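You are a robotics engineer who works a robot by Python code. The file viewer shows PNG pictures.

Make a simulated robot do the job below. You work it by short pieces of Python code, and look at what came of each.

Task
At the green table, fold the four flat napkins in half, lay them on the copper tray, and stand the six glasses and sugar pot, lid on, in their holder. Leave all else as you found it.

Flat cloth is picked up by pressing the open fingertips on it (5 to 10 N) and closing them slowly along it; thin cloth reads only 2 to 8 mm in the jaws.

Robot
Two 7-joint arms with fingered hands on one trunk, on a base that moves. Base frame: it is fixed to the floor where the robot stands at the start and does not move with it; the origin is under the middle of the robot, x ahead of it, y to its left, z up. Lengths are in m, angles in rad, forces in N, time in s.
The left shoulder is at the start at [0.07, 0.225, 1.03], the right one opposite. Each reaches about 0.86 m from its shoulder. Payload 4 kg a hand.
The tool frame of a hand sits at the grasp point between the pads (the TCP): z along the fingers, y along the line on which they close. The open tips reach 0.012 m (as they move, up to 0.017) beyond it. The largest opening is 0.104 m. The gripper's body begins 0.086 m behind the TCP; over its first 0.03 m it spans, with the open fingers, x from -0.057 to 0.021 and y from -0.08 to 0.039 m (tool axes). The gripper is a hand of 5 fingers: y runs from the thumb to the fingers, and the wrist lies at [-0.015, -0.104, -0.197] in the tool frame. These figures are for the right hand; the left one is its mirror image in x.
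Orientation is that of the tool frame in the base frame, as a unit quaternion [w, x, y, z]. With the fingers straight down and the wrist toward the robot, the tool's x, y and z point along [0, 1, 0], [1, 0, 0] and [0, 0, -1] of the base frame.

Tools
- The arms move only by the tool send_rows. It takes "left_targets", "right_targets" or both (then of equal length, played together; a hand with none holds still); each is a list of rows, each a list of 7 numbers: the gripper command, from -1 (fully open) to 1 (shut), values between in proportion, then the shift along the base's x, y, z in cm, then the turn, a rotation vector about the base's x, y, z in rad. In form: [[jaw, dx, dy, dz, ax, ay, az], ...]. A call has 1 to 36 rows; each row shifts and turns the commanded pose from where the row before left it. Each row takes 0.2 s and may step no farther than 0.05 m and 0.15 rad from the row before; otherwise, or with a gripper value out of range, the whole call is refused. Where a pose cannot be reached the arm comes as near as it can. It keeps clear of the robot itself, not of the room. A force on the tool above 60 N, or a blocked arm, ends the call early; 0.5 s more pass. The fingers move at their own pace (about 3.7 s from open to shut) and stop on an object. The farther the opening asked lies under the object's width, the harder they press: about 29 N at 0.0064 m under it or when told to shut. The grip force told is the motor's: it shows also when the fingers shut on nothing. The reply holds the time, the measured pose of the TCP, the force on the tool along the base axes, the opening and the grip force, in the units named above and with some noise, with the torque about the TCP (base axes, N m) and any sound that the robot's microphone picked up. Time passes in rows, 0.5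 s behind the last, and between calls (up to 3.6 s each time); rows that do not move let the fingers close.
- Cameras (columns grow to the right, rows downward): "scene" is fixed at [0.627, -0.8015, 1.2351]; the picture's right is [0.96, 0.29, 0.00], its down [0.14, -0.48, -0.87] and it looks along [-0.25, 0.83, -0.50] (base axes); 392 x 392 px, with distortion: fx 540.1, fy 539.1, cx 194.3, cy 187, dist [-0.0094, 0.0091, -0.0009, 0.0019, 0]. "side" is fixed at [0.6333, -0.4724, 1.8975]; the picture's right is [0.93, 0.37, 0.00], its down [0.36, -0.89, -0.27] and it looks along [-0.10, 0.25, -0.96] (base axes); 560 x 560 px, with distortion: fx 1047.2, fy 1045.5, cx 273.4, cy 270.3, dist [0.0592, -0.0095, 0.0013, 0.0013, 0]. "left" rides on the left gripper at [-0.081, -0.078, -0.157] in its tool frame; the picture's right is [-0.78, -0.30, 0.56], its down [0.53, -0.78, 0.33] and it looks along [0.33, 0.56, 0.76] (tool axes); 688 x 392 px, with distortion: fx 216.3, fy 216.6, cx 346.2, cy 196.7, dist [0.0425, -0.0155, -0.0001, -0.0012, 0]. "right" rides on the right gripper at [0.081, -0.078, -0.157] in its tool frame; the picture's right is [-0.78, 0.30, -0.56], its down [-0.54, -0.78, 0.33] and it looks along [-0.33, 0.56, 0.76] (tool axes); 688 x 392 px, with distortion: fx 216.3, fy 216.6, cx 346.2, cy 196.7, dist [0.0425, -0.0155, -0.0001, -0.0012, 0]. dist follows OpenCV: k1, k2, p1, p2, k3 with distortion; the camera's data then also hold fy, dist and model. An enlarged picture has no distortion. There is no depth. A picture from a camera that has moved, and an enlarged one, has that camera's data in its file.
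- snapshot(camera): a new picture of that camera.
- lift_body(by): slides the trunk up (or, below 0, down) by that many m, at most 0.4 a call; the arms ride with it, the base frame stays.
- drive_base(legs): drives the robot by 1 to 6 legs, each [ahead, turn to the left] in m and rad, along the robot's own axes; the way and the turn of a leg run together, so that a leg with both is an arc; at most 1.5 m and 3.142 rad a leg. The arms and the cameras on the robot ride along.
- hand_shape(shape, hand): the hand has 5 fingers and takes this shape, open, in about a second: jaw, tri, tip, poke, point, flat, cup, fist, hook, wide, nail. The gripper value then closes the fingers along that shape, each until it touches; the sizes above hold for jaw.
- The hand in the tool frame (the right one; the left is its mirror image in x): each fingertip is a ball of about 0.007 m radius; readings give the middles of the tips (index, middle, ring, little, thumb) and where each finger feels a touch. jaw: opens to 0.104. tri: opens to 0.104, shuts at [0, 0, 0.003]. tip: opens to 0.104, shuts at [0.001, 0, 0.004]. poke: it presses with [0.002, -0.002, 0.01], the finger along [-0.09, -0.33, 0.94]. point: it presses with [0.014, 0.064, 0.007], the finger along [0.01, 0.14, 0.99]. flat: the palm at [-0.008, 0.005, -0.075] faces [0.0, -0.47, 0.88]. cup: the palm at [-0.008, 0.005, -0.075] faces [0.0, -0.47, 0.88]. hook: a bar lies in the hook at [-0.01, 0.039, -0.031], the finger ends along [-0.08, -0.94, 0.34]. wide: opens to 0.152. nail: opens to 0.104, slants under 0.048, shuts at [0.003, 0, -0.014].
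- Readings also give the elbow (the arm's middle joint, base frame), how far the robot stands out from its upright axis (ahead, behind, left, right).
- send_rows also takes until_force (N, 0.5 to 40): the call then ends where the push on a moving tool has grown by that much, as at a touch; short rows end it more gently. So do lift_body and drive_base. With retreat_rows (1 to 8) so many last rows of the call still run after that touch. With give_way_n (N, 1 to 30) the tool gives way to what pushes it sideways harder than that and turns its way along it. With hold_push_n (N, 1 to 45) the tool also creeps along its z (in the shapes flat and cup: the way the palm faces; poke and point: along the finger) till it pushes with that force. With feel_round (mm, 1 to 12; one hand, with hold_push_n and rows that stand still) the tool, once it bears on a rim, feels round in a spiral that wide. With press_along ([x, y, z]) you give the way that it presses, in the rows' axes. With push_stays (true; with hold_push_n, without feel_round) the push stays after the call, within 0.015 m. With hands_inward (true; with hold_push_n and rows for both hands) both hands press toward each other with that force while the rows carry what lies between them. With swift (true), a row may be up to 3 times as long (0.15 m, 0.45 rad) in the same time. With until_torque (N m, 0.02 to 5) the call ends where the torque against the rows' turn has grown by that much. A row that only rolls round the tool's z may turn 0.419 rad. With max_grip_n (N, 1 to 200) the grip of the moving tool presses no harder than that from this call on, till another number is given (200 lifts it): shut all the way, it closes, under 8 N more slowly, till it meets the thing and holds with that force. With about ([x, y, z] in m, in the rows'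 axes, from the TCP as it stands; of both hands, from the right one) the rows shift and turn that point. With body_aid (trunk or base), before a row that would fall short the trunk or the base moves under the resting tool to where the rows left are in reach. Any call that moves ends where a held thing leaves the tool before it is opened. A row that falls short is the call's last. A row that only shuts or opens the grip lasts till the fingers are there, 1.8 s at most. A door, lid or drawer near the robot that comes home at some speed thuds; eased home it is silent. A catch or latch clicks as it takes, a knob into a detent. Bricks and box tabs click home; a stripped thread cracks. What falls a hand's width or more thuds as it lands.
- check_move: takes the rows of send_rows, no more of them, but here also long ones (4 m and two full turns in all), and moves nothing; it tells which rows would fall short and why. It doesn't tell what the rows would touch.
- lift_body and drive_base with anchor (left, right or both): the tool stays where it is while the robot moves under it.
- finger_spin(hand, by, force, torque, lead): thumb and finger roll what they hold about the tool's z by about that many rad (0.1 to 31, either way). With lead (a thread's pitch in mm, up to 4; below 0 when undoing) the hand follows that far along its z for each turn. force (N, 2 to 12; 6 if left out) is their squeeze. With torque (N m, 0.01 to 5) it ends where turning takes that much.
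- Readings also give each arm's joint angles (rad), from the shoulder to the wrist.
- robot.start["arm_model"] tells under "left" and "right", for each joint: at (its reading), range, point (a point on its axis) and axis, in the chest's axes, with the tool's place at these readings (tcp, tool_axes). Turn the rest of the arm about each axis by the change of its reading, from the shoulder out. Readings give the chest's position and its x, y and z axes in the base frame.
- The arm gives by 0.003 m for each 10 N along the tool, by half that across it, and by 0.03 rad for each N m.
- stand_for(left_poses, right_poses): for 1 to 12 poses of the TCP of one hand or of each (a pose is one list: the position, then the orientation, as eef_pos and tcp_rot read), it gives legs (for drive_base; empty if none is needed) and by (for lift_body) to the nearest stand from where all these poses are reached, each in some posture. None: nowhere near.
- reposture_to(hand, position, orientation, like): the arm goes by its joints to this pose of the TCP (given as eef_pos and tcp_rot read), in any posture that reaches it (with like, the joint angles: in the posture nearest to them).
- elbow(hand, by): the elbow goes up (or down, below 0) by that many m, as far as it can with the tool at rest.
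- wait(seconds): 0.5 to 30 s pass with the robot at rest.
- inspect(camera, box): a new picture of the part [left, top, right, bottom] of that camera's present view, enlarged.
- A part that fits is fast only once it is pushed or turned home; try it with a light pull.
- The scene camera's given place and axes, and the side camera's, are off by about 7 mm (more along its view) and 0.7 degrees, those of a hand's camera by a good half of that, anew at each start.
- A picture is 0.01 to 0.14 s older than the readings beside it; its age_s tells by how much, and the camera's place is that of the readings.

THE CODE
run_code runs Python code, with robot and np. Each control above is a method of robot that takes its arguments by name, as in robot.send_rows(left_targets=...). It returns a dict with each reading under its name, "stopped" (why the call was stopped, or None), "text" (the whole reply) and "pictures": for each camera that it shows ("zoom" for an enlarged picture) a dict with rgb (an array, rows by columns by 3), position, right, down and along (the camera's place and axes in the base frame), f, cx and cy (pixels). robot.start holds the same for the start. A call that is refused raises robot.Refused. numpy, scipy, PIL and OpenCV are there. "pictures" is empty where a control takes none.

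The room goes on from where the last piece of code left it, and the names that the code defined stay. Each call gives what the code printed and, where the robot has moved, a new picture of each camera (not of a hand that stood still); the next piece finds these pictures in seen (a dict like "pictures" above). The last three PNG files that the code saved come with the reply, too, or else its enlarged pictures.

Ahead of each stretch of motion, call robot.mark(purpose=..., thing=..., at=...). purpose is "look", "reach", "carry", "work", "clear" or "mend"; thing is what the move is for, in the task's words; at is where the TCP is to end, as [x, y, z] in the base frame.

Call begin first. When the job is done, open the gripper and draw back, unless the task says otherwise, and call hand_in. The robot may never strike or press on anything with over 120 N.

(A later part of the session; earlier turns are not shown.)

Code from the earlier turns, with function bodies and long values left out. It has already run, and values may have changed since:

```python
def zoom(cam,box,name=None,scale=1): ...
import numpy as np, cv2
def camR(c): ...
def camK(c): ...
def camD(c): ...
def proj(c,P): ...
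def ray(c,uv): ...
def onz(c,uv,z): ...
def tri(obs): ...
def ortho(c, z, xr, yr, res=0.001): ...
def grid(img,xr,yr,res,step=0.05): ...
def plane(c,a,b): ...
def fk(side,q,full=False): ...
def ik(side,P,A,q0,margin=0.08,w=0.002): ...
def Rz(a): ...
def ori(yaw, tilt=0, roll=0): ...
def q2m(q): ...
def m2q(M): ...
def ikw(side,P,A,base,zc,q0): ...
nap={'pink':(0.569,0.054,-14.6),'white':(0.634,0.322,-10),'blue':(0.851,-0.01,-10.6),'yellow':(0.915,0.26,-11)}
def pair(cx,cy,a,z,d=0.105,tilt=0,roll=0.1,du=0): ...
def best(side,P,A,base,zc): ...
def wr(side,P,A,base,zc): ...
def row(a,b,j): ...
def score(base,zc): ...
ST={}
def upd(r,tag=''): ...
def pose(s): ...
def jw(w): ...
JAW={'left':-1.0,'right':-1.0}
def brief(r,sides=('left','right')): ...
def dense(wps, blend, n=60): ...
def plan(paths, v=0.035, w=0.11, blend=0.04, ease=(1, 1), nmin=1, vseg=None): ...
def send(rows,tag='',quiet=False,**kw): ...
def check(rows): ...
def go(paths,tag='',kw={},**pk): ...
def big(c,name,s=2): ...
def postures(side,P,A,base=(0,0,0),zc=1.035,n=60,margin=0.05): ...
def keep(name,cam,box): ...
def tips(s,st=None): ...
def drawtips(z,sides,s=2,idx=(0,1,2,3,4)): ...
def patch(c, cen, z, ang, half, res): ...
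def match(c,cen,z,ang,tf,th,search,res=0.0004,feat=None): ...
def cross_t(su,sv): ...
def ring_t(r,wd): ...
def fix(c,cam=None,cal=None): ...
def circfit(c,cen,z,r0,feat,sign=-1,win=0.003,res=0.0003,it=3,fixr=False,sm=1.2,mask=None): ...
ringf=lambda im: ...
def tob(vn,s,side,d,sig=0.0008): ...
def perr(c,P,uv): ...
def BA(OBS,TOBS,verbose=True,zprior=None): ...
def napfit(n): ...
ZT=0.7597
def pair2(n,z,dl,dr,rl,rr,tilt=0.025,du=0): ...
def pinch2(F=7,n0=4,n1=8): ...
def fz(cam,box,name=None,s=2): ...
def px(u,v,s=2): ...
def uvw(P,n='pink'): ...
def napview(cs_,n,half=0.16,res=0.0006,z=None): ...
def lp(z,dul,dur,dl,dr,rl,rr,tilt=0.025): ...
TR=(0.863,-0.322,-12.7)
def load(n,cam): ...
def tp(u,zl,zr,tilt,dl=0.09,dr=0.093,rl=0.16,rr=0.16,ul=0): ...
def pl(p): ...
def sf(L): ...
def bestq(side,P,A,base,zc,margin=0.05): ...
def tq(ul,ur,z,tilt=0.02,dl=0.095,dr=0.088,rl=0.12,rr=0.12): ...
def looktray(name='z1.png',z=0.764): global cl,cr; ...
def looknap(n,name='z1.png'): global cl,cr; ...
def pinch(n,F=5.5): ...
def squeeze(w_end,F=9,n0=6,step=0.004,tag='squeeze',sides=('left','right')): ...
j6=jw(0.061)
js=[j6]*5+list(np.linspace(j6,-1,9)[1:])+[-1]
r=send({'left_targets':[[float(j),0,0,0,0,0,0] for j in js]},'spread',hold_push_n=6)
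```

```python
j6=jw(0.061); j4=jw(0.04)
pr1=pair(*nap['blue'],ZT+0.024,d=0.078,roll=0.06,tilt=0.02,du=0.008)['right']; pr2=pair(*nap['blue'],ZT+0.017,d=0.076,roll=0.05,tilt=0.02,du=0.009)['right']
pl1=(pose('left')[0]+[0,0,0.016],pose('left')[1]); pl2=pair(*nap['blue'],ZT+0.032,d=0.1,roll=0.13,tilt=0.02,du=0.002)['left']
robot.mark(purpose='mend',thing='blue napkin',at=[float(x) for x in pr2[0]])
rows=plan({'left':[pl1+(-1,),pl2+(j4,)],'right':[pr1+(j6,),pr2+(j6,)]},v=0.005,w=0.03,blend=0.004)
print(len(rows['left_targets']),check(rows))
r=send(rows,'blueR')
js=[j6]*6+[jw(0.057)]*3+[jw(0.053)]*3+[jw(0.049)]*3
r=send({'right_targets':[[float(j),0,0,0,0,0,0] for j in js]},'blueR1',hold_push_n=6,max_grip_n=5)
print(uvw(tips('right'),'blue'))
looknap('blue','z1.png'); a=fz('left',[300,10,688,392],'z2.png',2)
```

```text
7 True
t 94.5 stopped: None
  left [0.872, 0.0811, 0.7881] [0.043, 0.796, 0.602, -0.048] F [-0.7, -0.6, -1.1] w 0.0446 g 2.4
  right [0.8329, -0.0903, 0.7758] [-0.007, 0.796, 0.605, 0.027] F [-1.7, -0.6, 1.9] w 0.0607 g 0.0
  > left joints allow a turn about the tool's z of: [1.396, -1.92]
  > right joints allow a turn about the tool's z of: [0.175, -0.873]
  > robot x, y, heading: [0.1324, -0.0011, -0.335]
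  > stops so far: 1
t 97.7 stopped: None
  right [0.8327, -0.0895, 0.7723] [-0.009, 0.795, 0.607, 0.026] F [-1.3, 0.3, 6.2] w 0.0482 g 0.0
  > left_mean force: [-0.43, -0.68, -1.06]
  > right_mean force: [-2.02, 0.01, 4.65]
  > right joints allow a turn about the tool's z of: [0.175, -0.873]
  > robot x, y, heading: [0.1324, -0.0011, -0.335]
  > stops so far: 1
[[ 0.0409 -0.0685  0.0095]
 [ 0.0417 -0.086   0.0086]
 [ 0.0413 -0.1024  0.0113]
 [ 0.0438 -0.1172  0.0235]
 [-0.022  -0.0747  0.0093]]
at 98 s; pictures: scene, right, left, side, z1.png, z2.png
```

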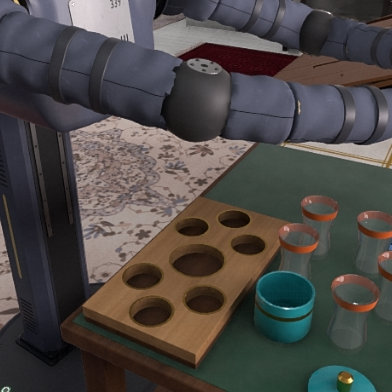

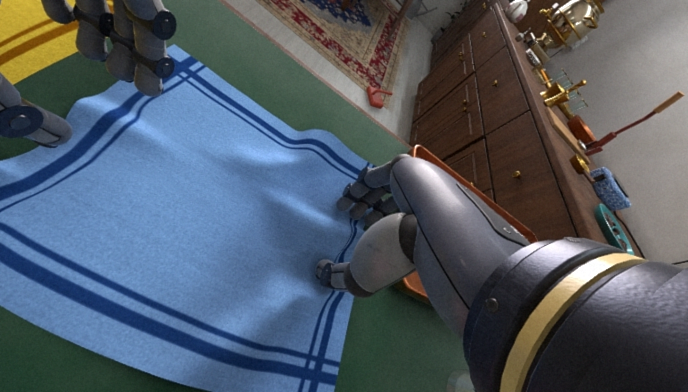

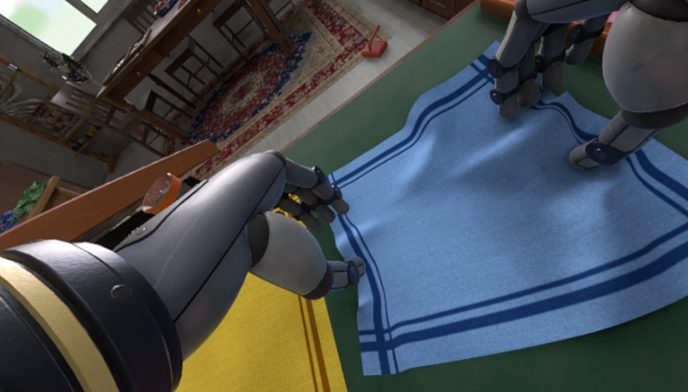

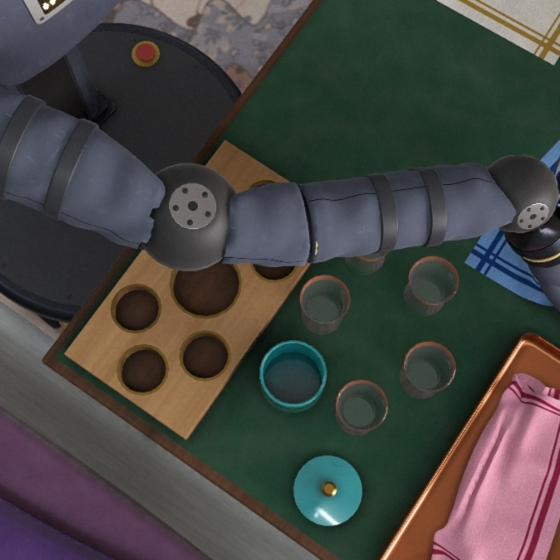

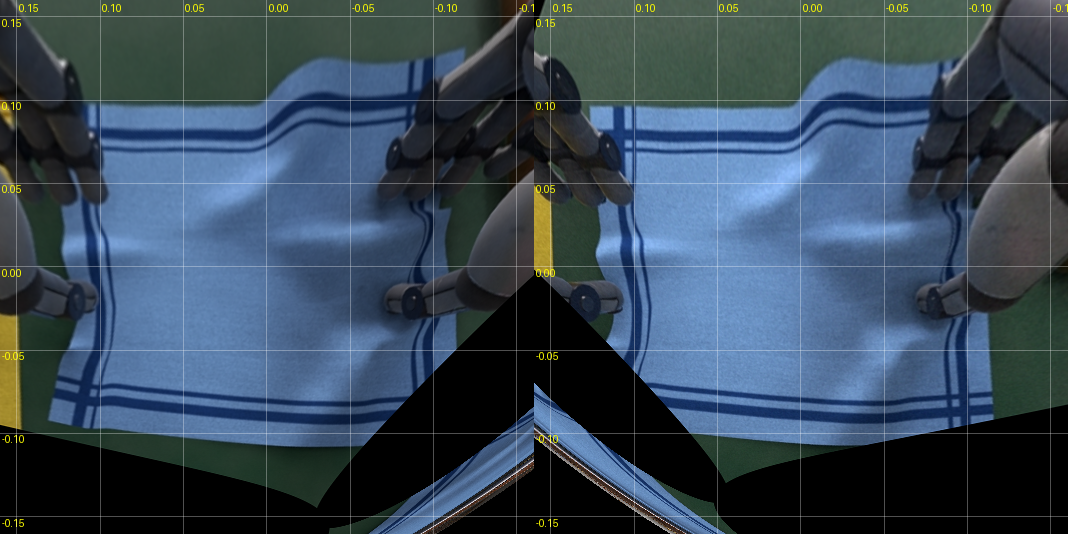

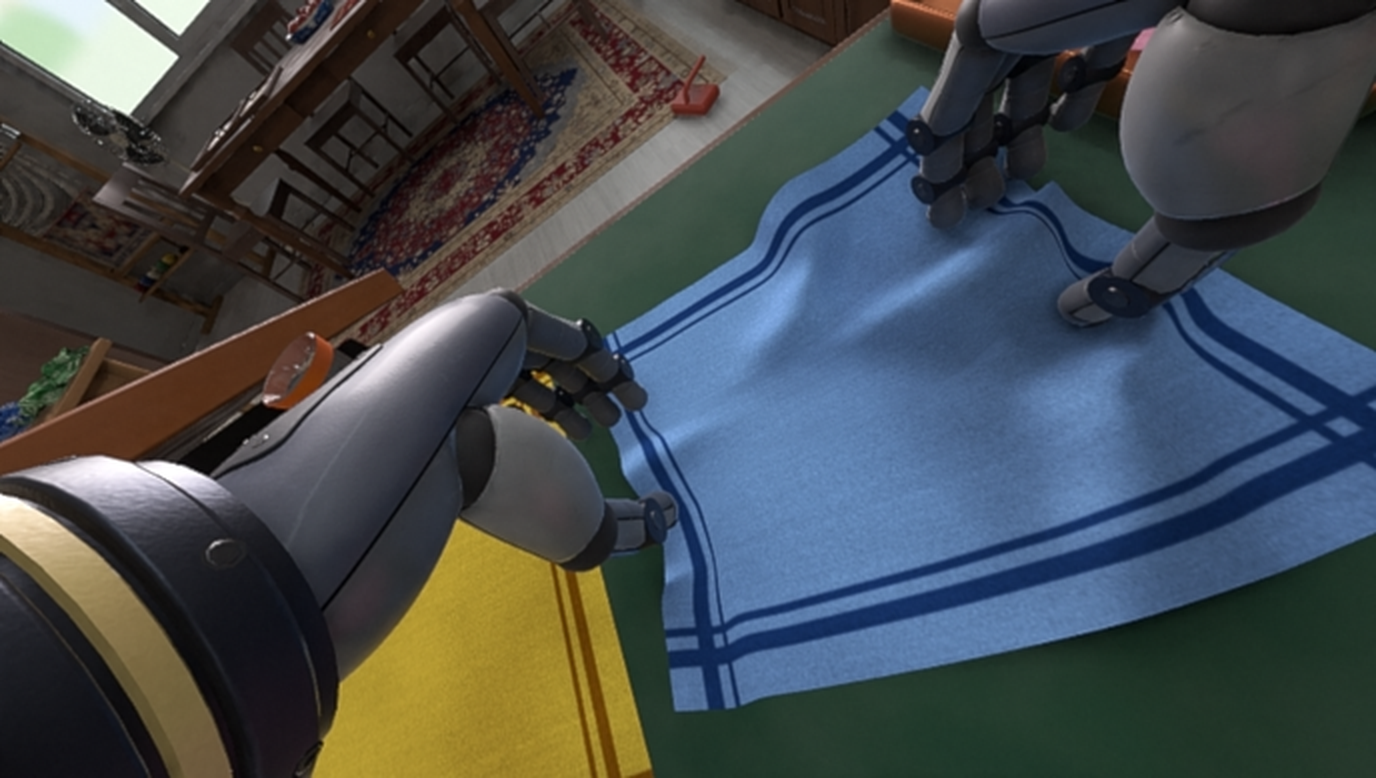

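```python
js=[jw(0.049)]*3+[jw(w_) for w_ in (0.045,0.045,0.041,0.041,0.037,0.037,0.033,0.033,0.029,0.029,0.025,0.025,0.021,0.021)]
r=send({'right_targets':[[float(j),0,0,0,0,0,0] for j in js]},'blueR2',hold_push_n=6,max_grip_n=5)
print(uvw(tips('right'),'blue'))
looknap('blue','z1.png'); a=fz('left',[400,20,688,260],'z2.png',2)
```

```text
t 101.6 stopped: None
  right [0.8326, -0.0894, 0.7713] [-0.008, 0.794, 0.607, 0.027] F [-1.3, 0.1, 6.5] w 0.0233 g 5.8
  > left_mean force: [-0.19, -0.72, -1.08]
  > right_mean force: [-1.68, 0.23, 5.76]
  > right joints allow a turn about the tool's z of: [0.175, -0.873]
  > robot x, y, heading: [0.1324, -0.0011, -0.336]
  > stops so far: 1
[[ 0.0261 -0.0687  0.0087]
 [ 0.0296 -0.086   0.0086]
 [ 0.0248 -0.1024  0.011 ]
 [ 0.0265 -0.1175  0.0215]
 [-0.0038 -0.0732  0.0097]]
at 102 s; pictures: scene, right, side, z1.png, z2.png
```

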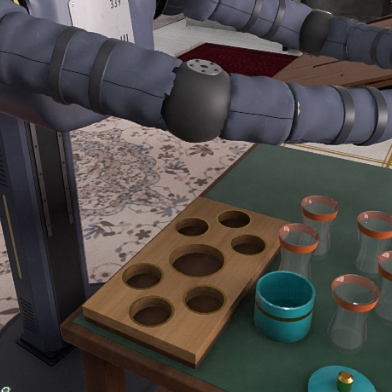

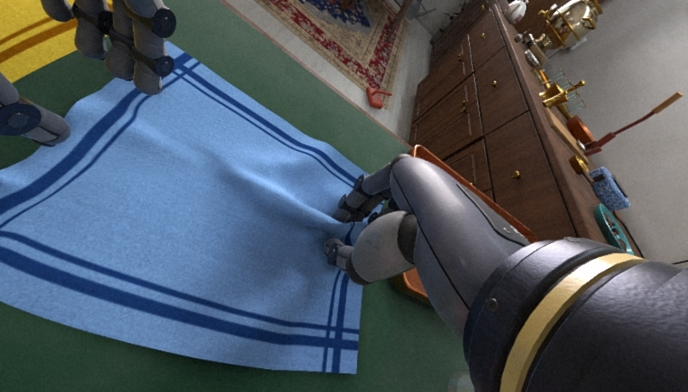

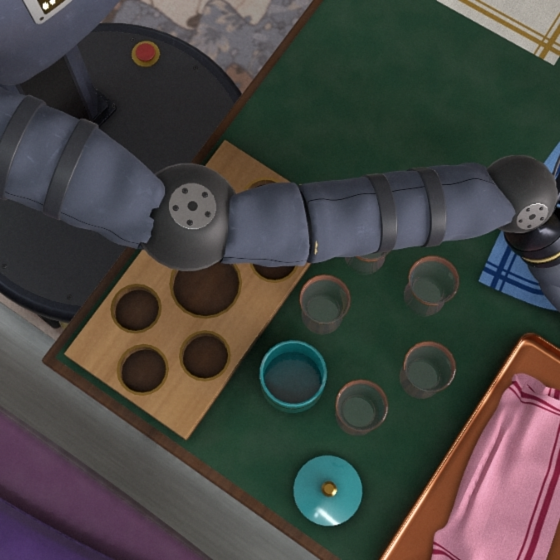

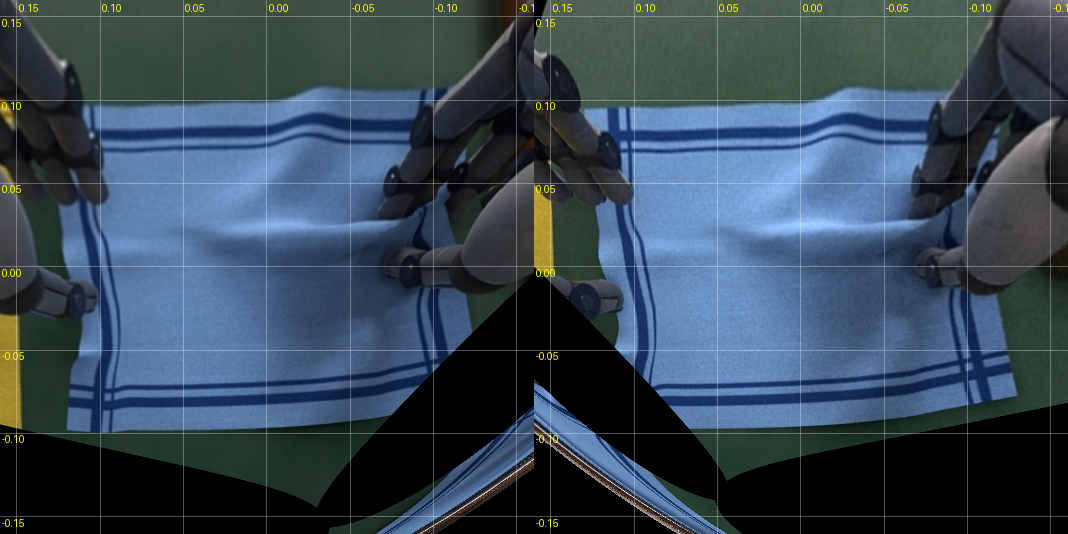

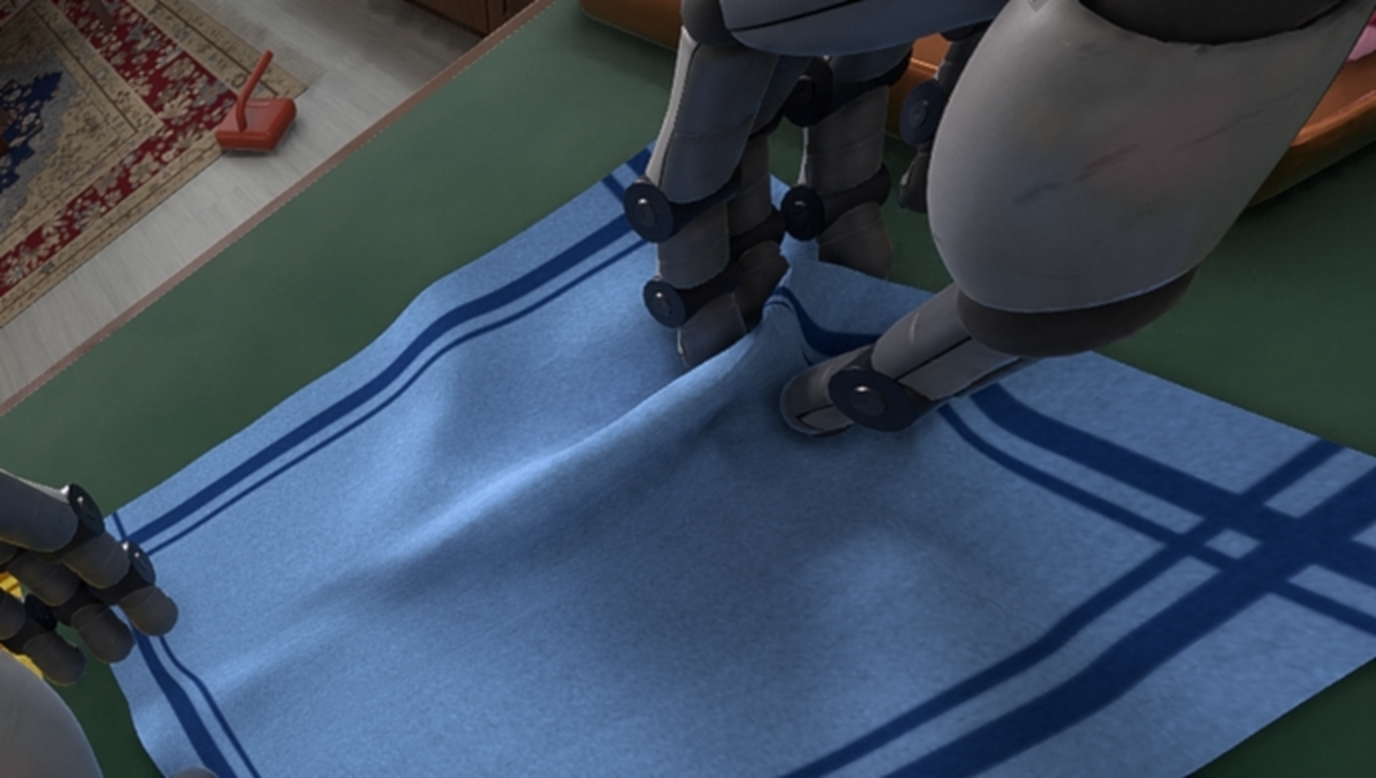

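```python
js=[jw(0.021)]*2+[jw(w_) for w_ in (0.017,0.013,0.009)]+[1.0]*4
r=send({'right_targets':[[float(j),0,0,0,0,0,0] for j in js]},'blueR3',hold_push_n=5,max_grip_n=14)
print(ST['right_fingertips'])
r=send({'right_targets':[[1,0,0,d,0,0,0] for d in (0.4,0.7,0.7,0.4)]},'blueR4')
print(ST['right_fingertips'])
looknap('blue','z1.png'); a=fz('left',[300,10,688,392],'z2.png',2); b=fz('right',[0,30,300,260],'z3.png',2)
```

```text
t 104.1 stopped: None
  right [0.833, -0.0902, 0.771] [-0.008, 0.795, 0.606, 0.027] F [-0.6, 0.2, 5.0] w 0.0072 g 14.0
  > left_mean force: [-0.36, -0.31, -1.08]
  > right_mean force: [-0.1, 0.27, 5.23]
  > right joints allow a turn about the tool's z of: [0.175, -0.873]
  > robot x, y, heading: [0.1324, -0.0011, -0.336]
  > stops so far: 1
[[0.0062, 0.0099, 0.0022], [-0.0112, 0.0081, 0.0027], [-0.0269, 0.0078, 0.0002], [-0.0418, 0.0086, -0.0124], [0.0004, -0.002, -0.0004]]
t 105.4 stopped: None
  right [0.8327, -0.0897, 0.791] [-0.008, 0.795, 0.606, 0.027] F [-1.5, 0.1, 0.2] w 0.0046 g 13.7
  > right joints allow a turn about the tool's z of: [0.175, -0.873]
  > robot x, y, heading: [0.1324, -0.0011, -0.335]
  > stops so far: 1
[[0.0058, 0.0108, 0.0037], [-0.0112, 0.0081, 0.0027], [-0.0266, 0.0053, -0.0003], [-0.0419, 0.0078, -0.0122], [0.0004, -0.002, -0.0004]]
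at 105 s; pictures: scene, right, side, z1.png, z2.png, z3.png
```

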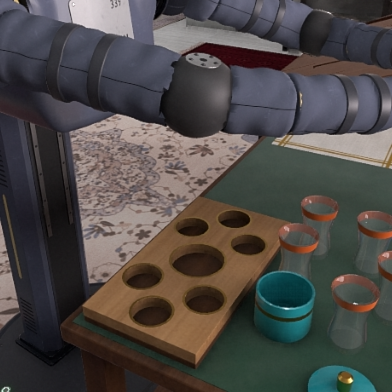

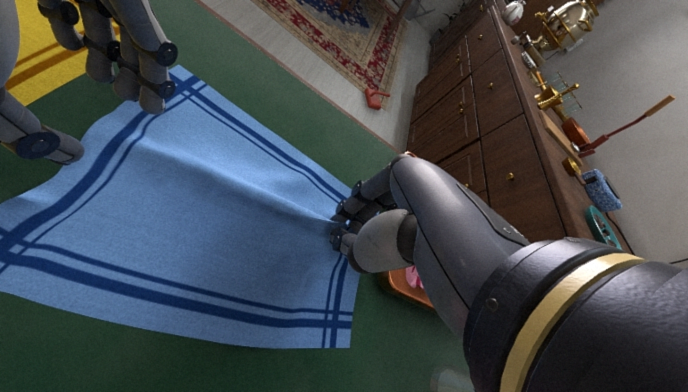

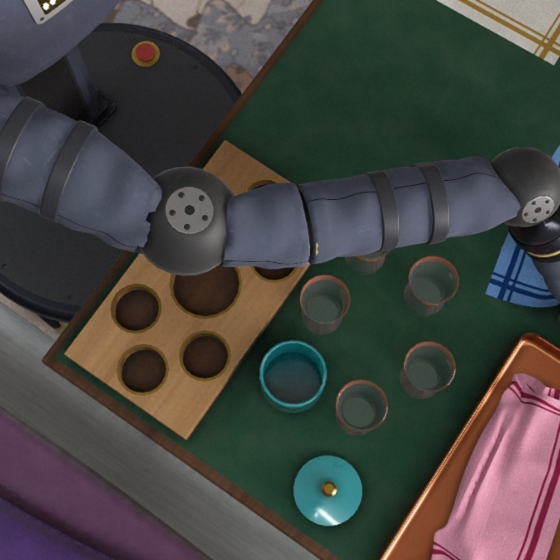

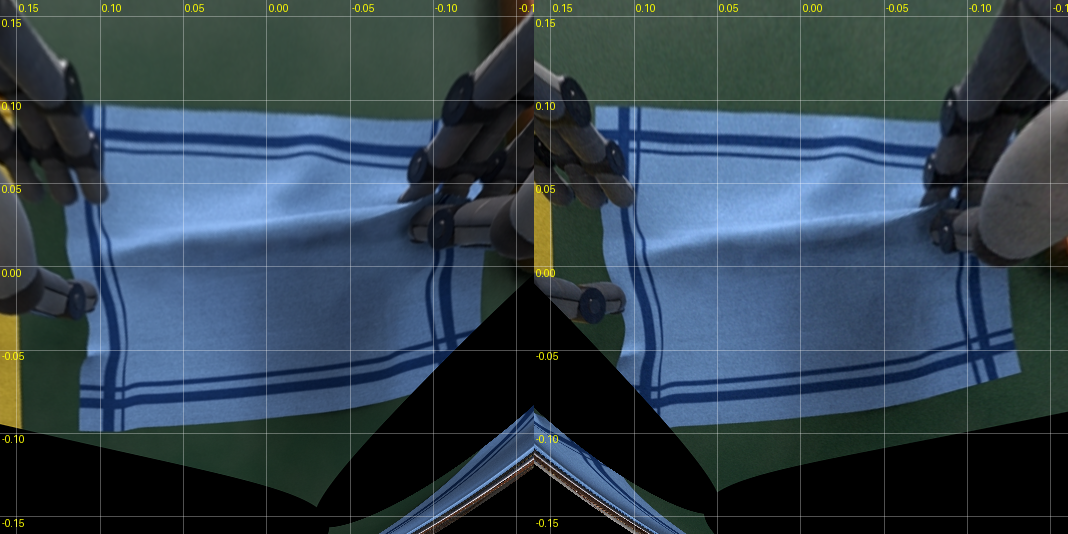

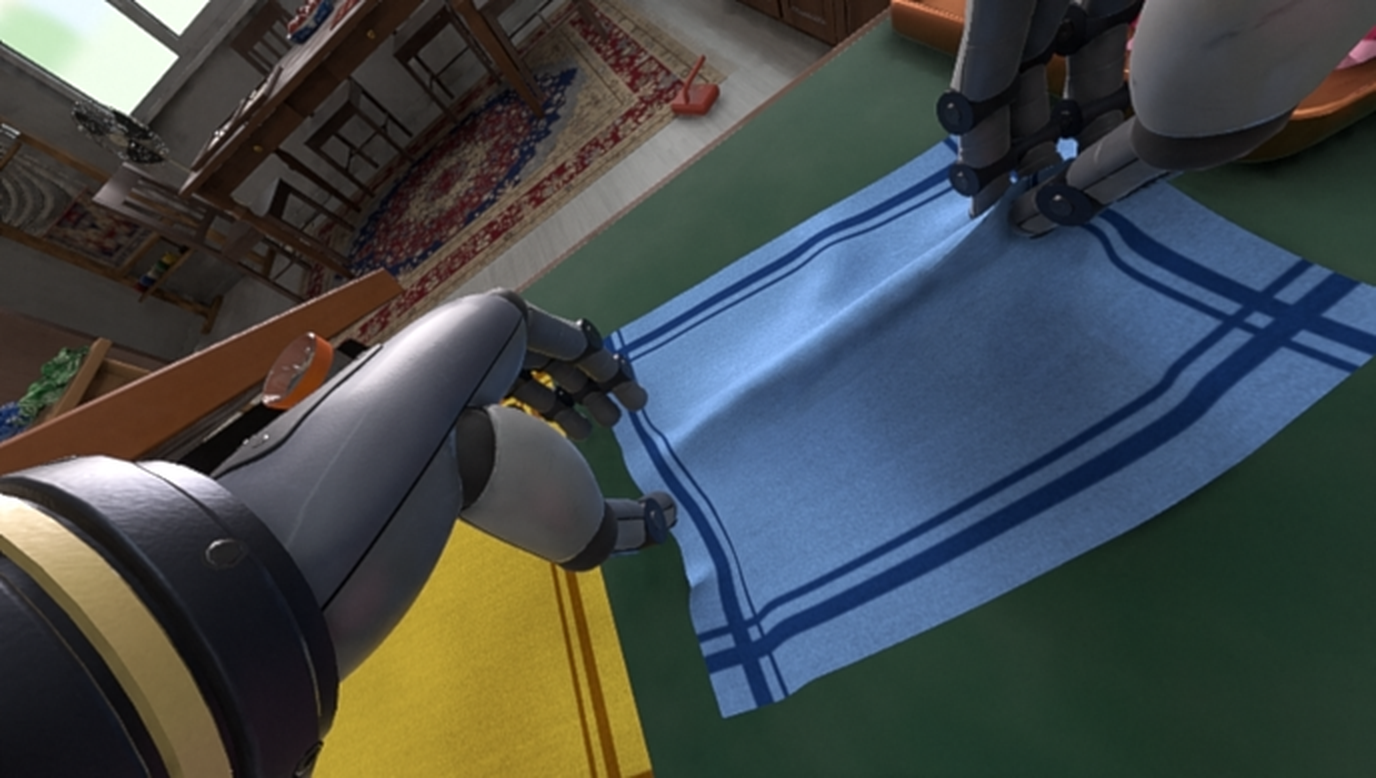

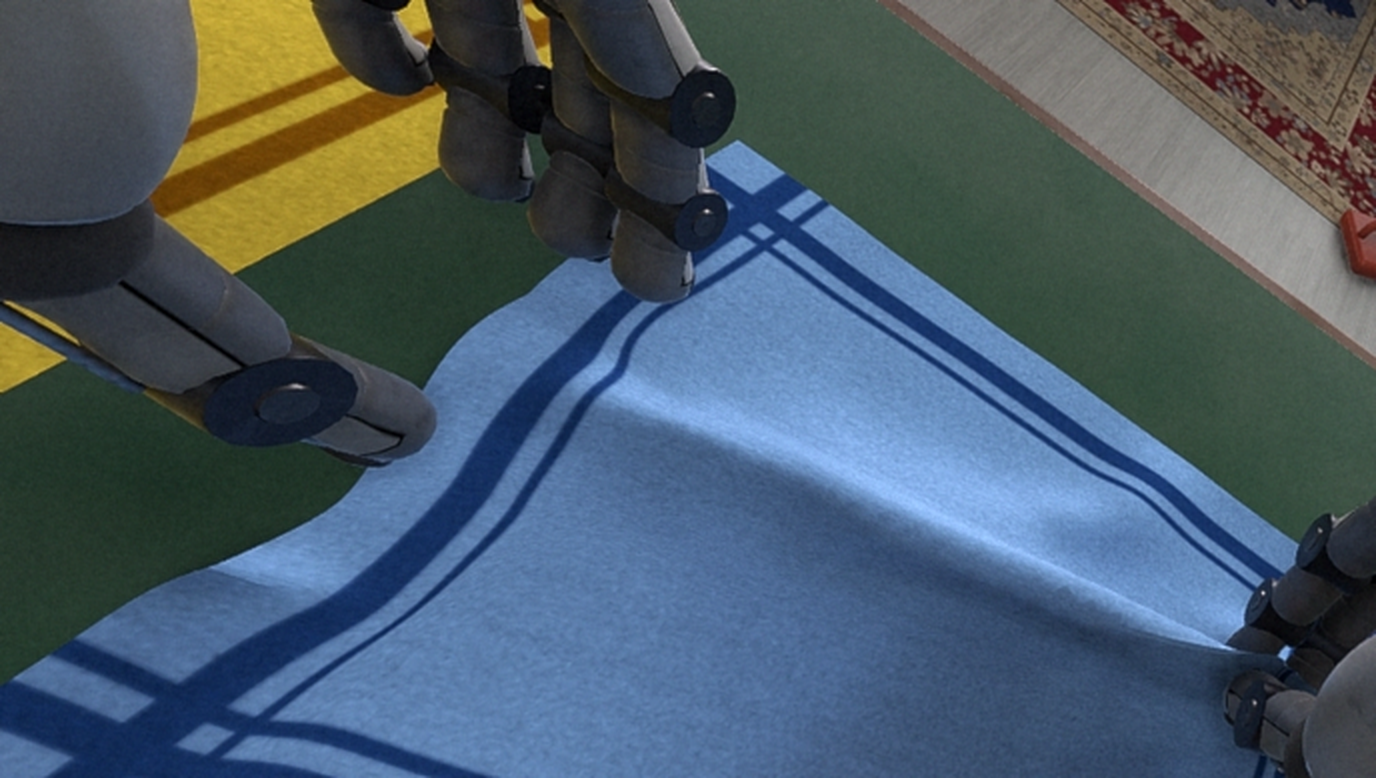

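```python
j4=jw(0.04)
pl1=pair(*nap['blue'],ZT+0.026,d=0.086,roll=0.06,tilt=0.02,du=0.003)['left']; pl2=pair(*nap['blue'],ZT+0.016,d=0.083,roll=0.04,tilt=0.02,du=0.003)['left']
pr=(pose('right')[0]+[0,0,0.001],pair(*nap['blue'],0,roll=0.25,tilt=0.02)['right'][1])
robot.mark(purpose='mend',thing='blue napkin',at=[float(x) for x in pl2[0]])
rows=plan({'left':[pl1+(j4,),pl2+(j4,)],'right':[pr+(1,),pr+(1,)]},v=0.007,w=0.06,blend=0.005)
print(len(rows['left_targets']),check(rows))
r=send(rows,'blueL')
js=[j4]*6+[jw(w_) for w_ in (0.036,0.036,0.036,0.032,0.032,0.028,0.028,0.024,0.024,0.020,0.020)]
r=send({'left_targets':[[float(j),0,0,0,0,0,0] for j in js]},'blueL1',hold_push_n=6,max_grip_n=5)
print(uvw(tips('left'),'blue'))
looknap('blue','z1.png'); b=fz('right',[0,30,300,260],'z3.png',2)
```

```text
7 True
t 107.2 stopped: None
  left [0.868, 0.0645, 0.7754] [0.021, 0.795, 0.606, -0.013] F [-0.6, -0.1, -0.6] w 0.0403 g 0.0
  right [0.8324, -0.0894, 0.792] [-0.069, 0.787, 0.604, 0.104] F [-2.6, -0.3, 0.6] w 0.0046 g 14.0
  > left joints allow a turn about the tool's z of: [1.396, -1.92]
  > right joints allow a turn about the tool's z of: [0.524, -0.873]
  > robot x, y, heading: [0.1324, -0.0011, -0.335]
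  > stops so far: 1
t 111.1 stopped: None
  left [0.869, 0.063, 0.7713] [0.024, 0.796, 0.605, -0.011] F [0.4, -0.1, 5.9] w 0.0185 g 0.9
  > left_mean force: [-1.26, 0.56, 4.97]
  > left_touch: [-, -, -, -, [-0.0039, -0.0154, 0.0112]]
  > right_mean force: [-2.78, -0.29, 0.85]
  > left joints allow a turn about the tool's z of: [1.396, -1.92]
  > robot x, y, heading: [0.1324, -0.0011, -0.336]
  > stops so far: 1
[[ 0.0178  0.0761  0.0077]
 [ 0.0203  0.0928  0.0082]
 [ 0.015   0.1093  0.0106]
 [ 0.0169  0.1253  0.0226]
 [-0.009   0.0817  0.0093]]
at 111 s; pictures: scene, right, left, side, z1.png, z3.png
```

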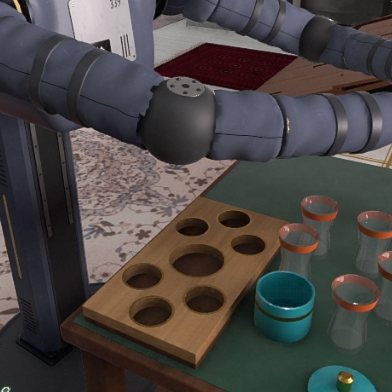

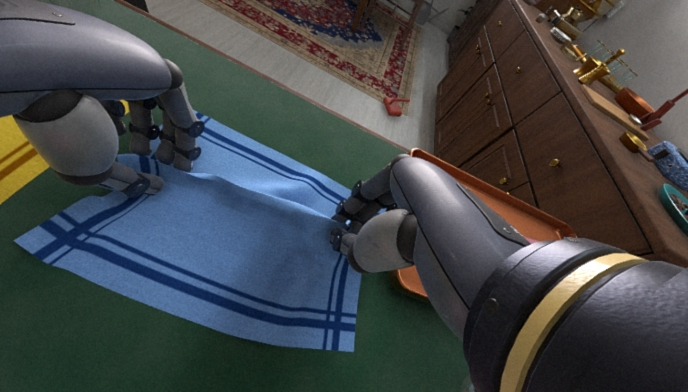

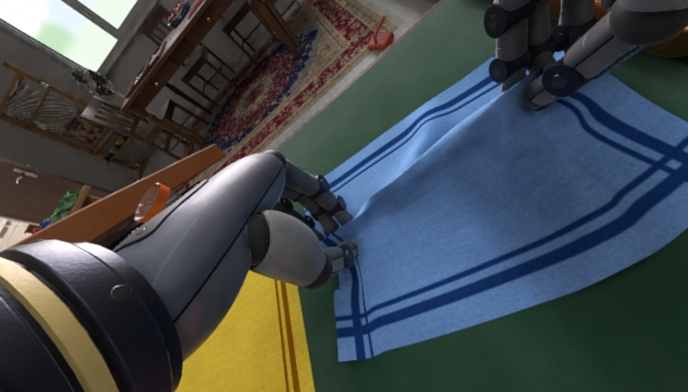

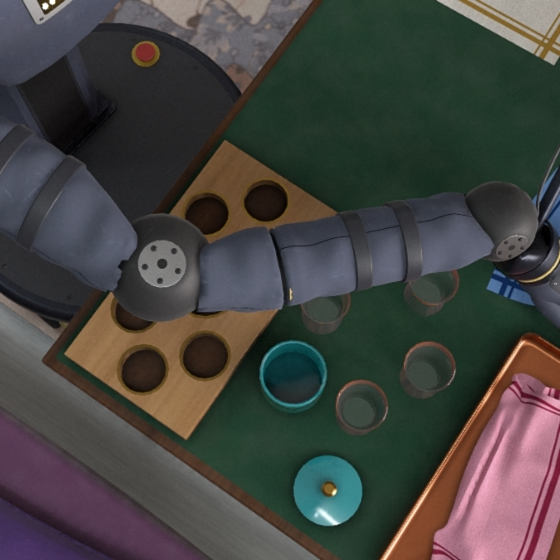

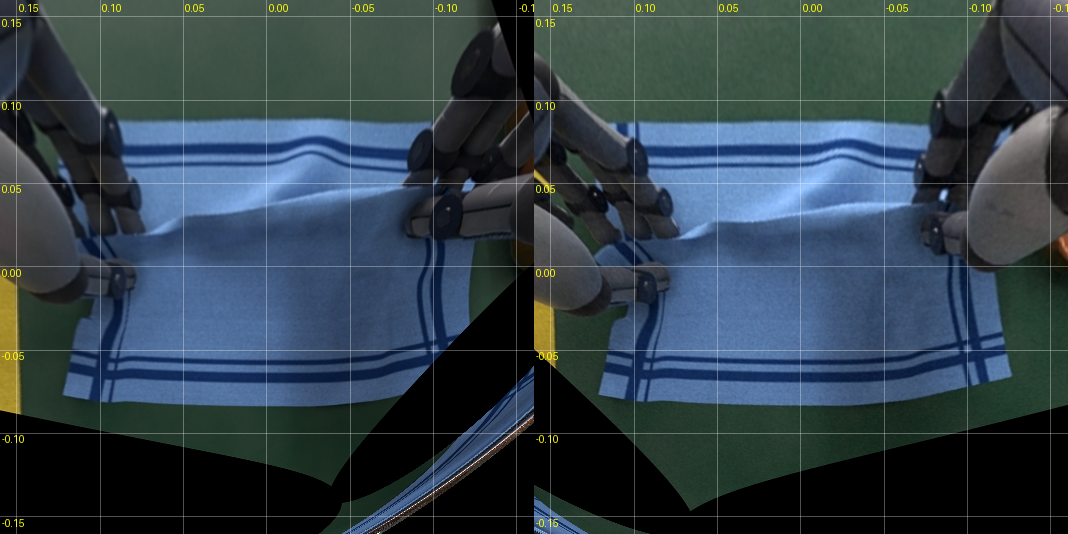

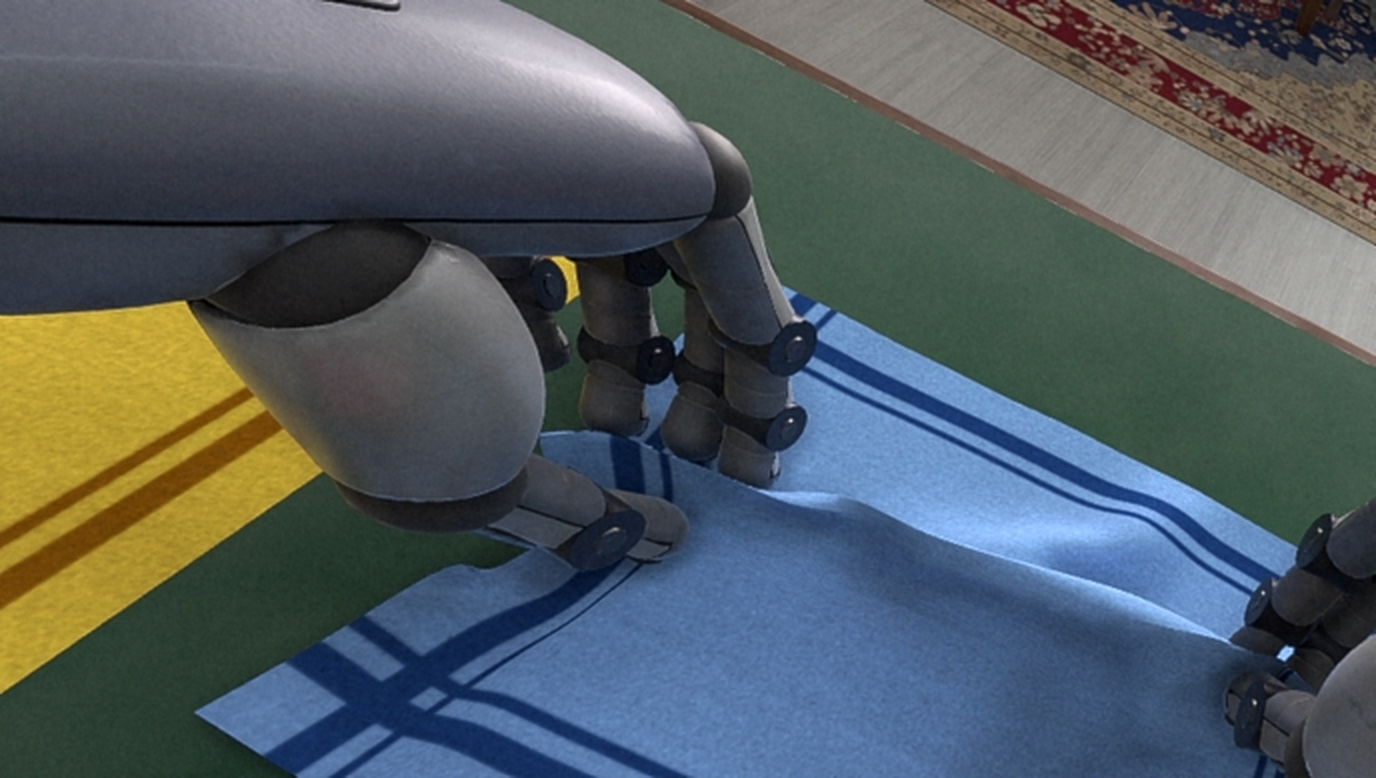

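```python
js=[jw(0.020)]*2+[jw(w_) for w_ in (0.016,0.016,0.012,0.012,0.008)]+[1.0]*4
r=send({'left_targets':[[float(j),0,0,0,0,0,0] for j in js]},'blueL2',hold_push_n=5,max_grip_n=14)
print(ST['left_fingertips'])
b=fz('right',[60,100,300,260],'z3.png',2)
if ST['left_grip_force']>8:
    robot.mark(purpose='work',thing='blue napkin',at=[float(x) for x in pose('right')[0]+[0,0,0.14]])
    a={'left':pair(*nap['blue'],0.81,d=0.084,roll=0.15,tilt=0.05,du=0.004)['left'],'right':pair(*nap['blue'],0.815,d=0.076,roll=0.23,tilt=0.05,du=0.006)['right']}
    r=go({s:[a[s]+(1,)] for s in a},'lift',v=0.008,w=0.05)
    print(ST['left_fingertips'])
```

```text
t 113.9 stopped: None
  left [0.869, 0.0637, 0.7708] [0.025, 0.795, 0.606, -0.011] F [2.2, 0.4, 5.1] w 0.0072 g 14.2
  > left_mean force: [1.18, -0.24, 4.77]
  > right_mean force: [-2.8, 0.3, 1.0]
  > left joints allow a turn about the tool's z of: [1.396, -1.92]
  > robot x, y, heading: [0.1324, -0.0011, -0.335]
  > stops so far: 1
[[-0.0059, 0.0091, 0.003], [0.0109, 0.0075, 0.002], [0.0262, 0.0059, 0.0008], [0.0424, 0.008, -0.0121], [0.0007, -0.0033, 0.0002]]
t 115.6 stopped: None
  left [0.8687, 0.0653, 0.8063] [0.061, 0.794, 0.604, -0.044] F [0.3, 0.5, -2.0] w 0.007 g 13.9
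  right [0.8298, -0.0901, 0.815] [-0.047, 0.787, 0.606, 0.106] F [-0.4, 0.3, 0.3] w 0.0046 g 13.6
  > left joints allow a turn about the tool's z of: [1.571, -2.094]
  > right joints allow a turn about the tool's z of: [0.524, -1.047]
  > robot x, y, heading: [0.1324, -0.0011, -0.335]
  > stops so far: 1
  err left [-0.7  0.1 -3.7] [0.007 0.005 0.002]
  err right [ 0.9 -0.5  0. ] [-0.005 -0.003  0.004]
[[-0.0059, 0.0091, 0.003], [0.0109, 0.0075, 0.002], [0.0266, 0.005, 0.0011], [0.0415, 0.0068, -0.0119], [0.0007, -0.0033, 0.0002]]
at 116 s; pictures: scene, right, left, side, z3.png
```

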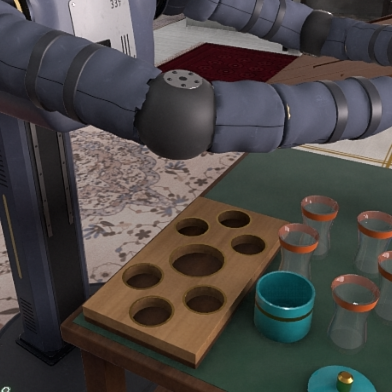

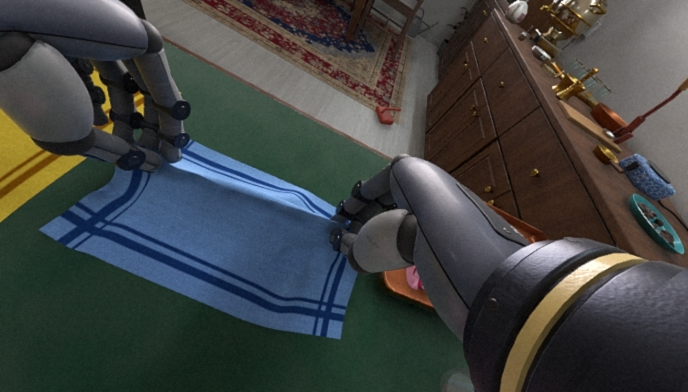

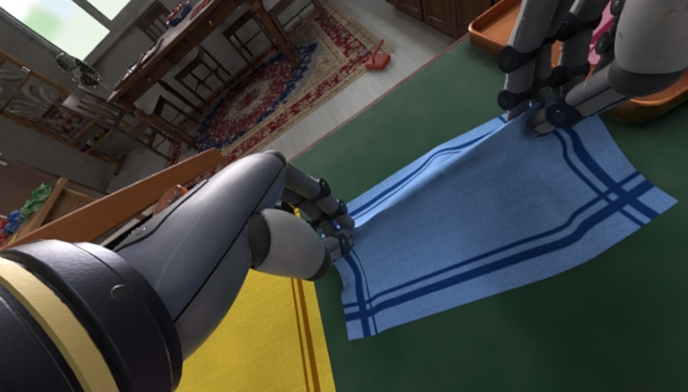

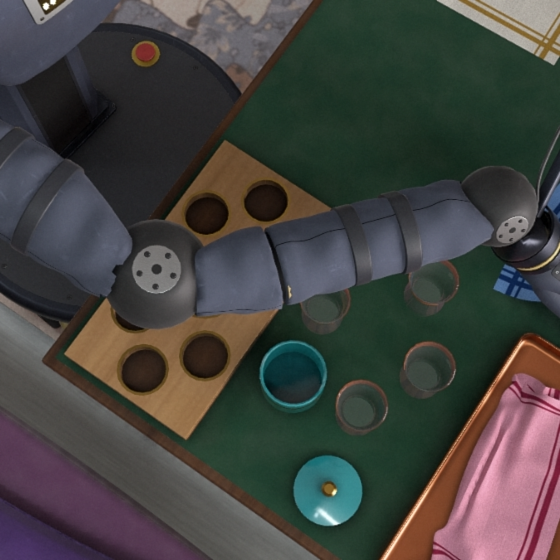

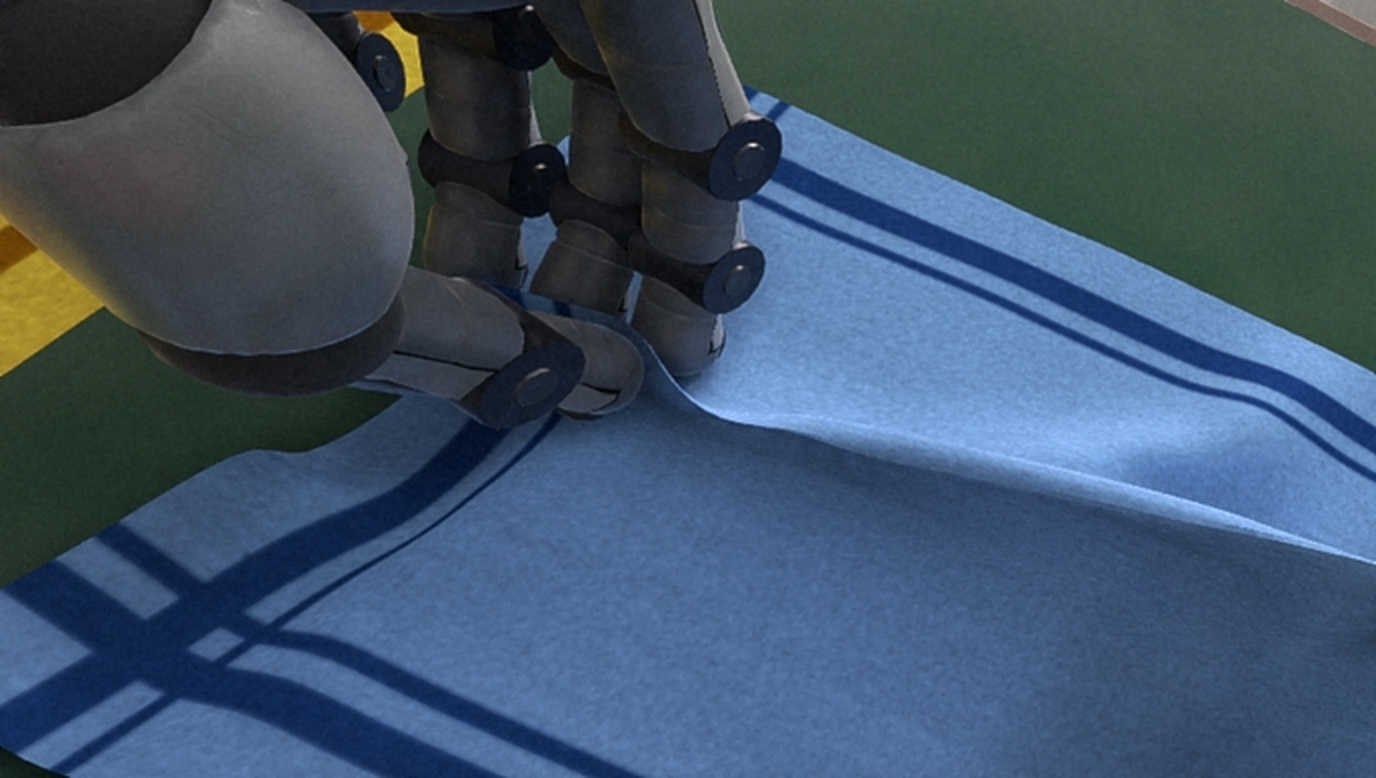

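```python
G=dict(dl=0.086,dr=0.074,rl=0.17,rr=0.17)
a={'left':pair(*nap['blue'],0.91,d=0.084,roll=0.17,tilt=0.25,du=0.004)['left'],'right':pair(*nap['blue'],0.915,d=0.076,roll=0.18,tilt=0.25,du=0.006)['right']}
def shiftv(pp,dv):
    v=Rz(np.radians(TR[2]))[:,1]; return {s:(pp[s][0]+v*dv,pp[s][1]) for s in pp}
b=shiftv(tp(0.0,0.925,0.93,0.65,**G),0.12); c=tp(0.06,0.89,0.897,0.9,**G)
robot.mark(purpose='carry',thing='blue napkin',at=[float(x) for x in tp(-0.02,0.82,0.82,0.75,**G)['right'][0]])
r=go({s:[a[s]+(1,),b[s]+(1,),c[s]+(1,)] for s in a},'hover',vseg=[0.016,0.03,0.028],w=0.08,blend=0.05)
print(r['left_elbow'],r['right_elbow'])
a=fz('left',[310,60,688,340],'z1.png',2); b=fz('right',[0,90,380,350],'z2.png',2)
```

```text
t 121.0 stopped: None
  left [0.9401, -0.2513, 0.8898] [0.386, 0.726, 0.529, 0.21] F [2.7, 0.8, -0.6] w 0.007 g 14.1
  right [0.905, -0.4072, 0.8972] [0.29, 0.679, 0.587, 0.331] F [1.0, 0.6, 2.1] w 0.0043 g 13.9
  > left joints allow a turn about the tool's z of: [1.571, -0.873]
  > right joints allow a turn about the tool's z of: [1.745, -0.873]
  > robot x, y, heading: [0.1324, -0.0011, -0.335]
  > stops so far: 1
  err left [-0.3 -0.  -0.2] [ 0.002  0.001 -0.007]
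  err right [-0.3  0.2  0.2] [ 0.004 -0.    -0.004]
[0.549, 0.089, 0.918] [0.375, -0.421, 0.953]
at 123 s; pictures: scene, right, left, side, z1.png, z2.png
```

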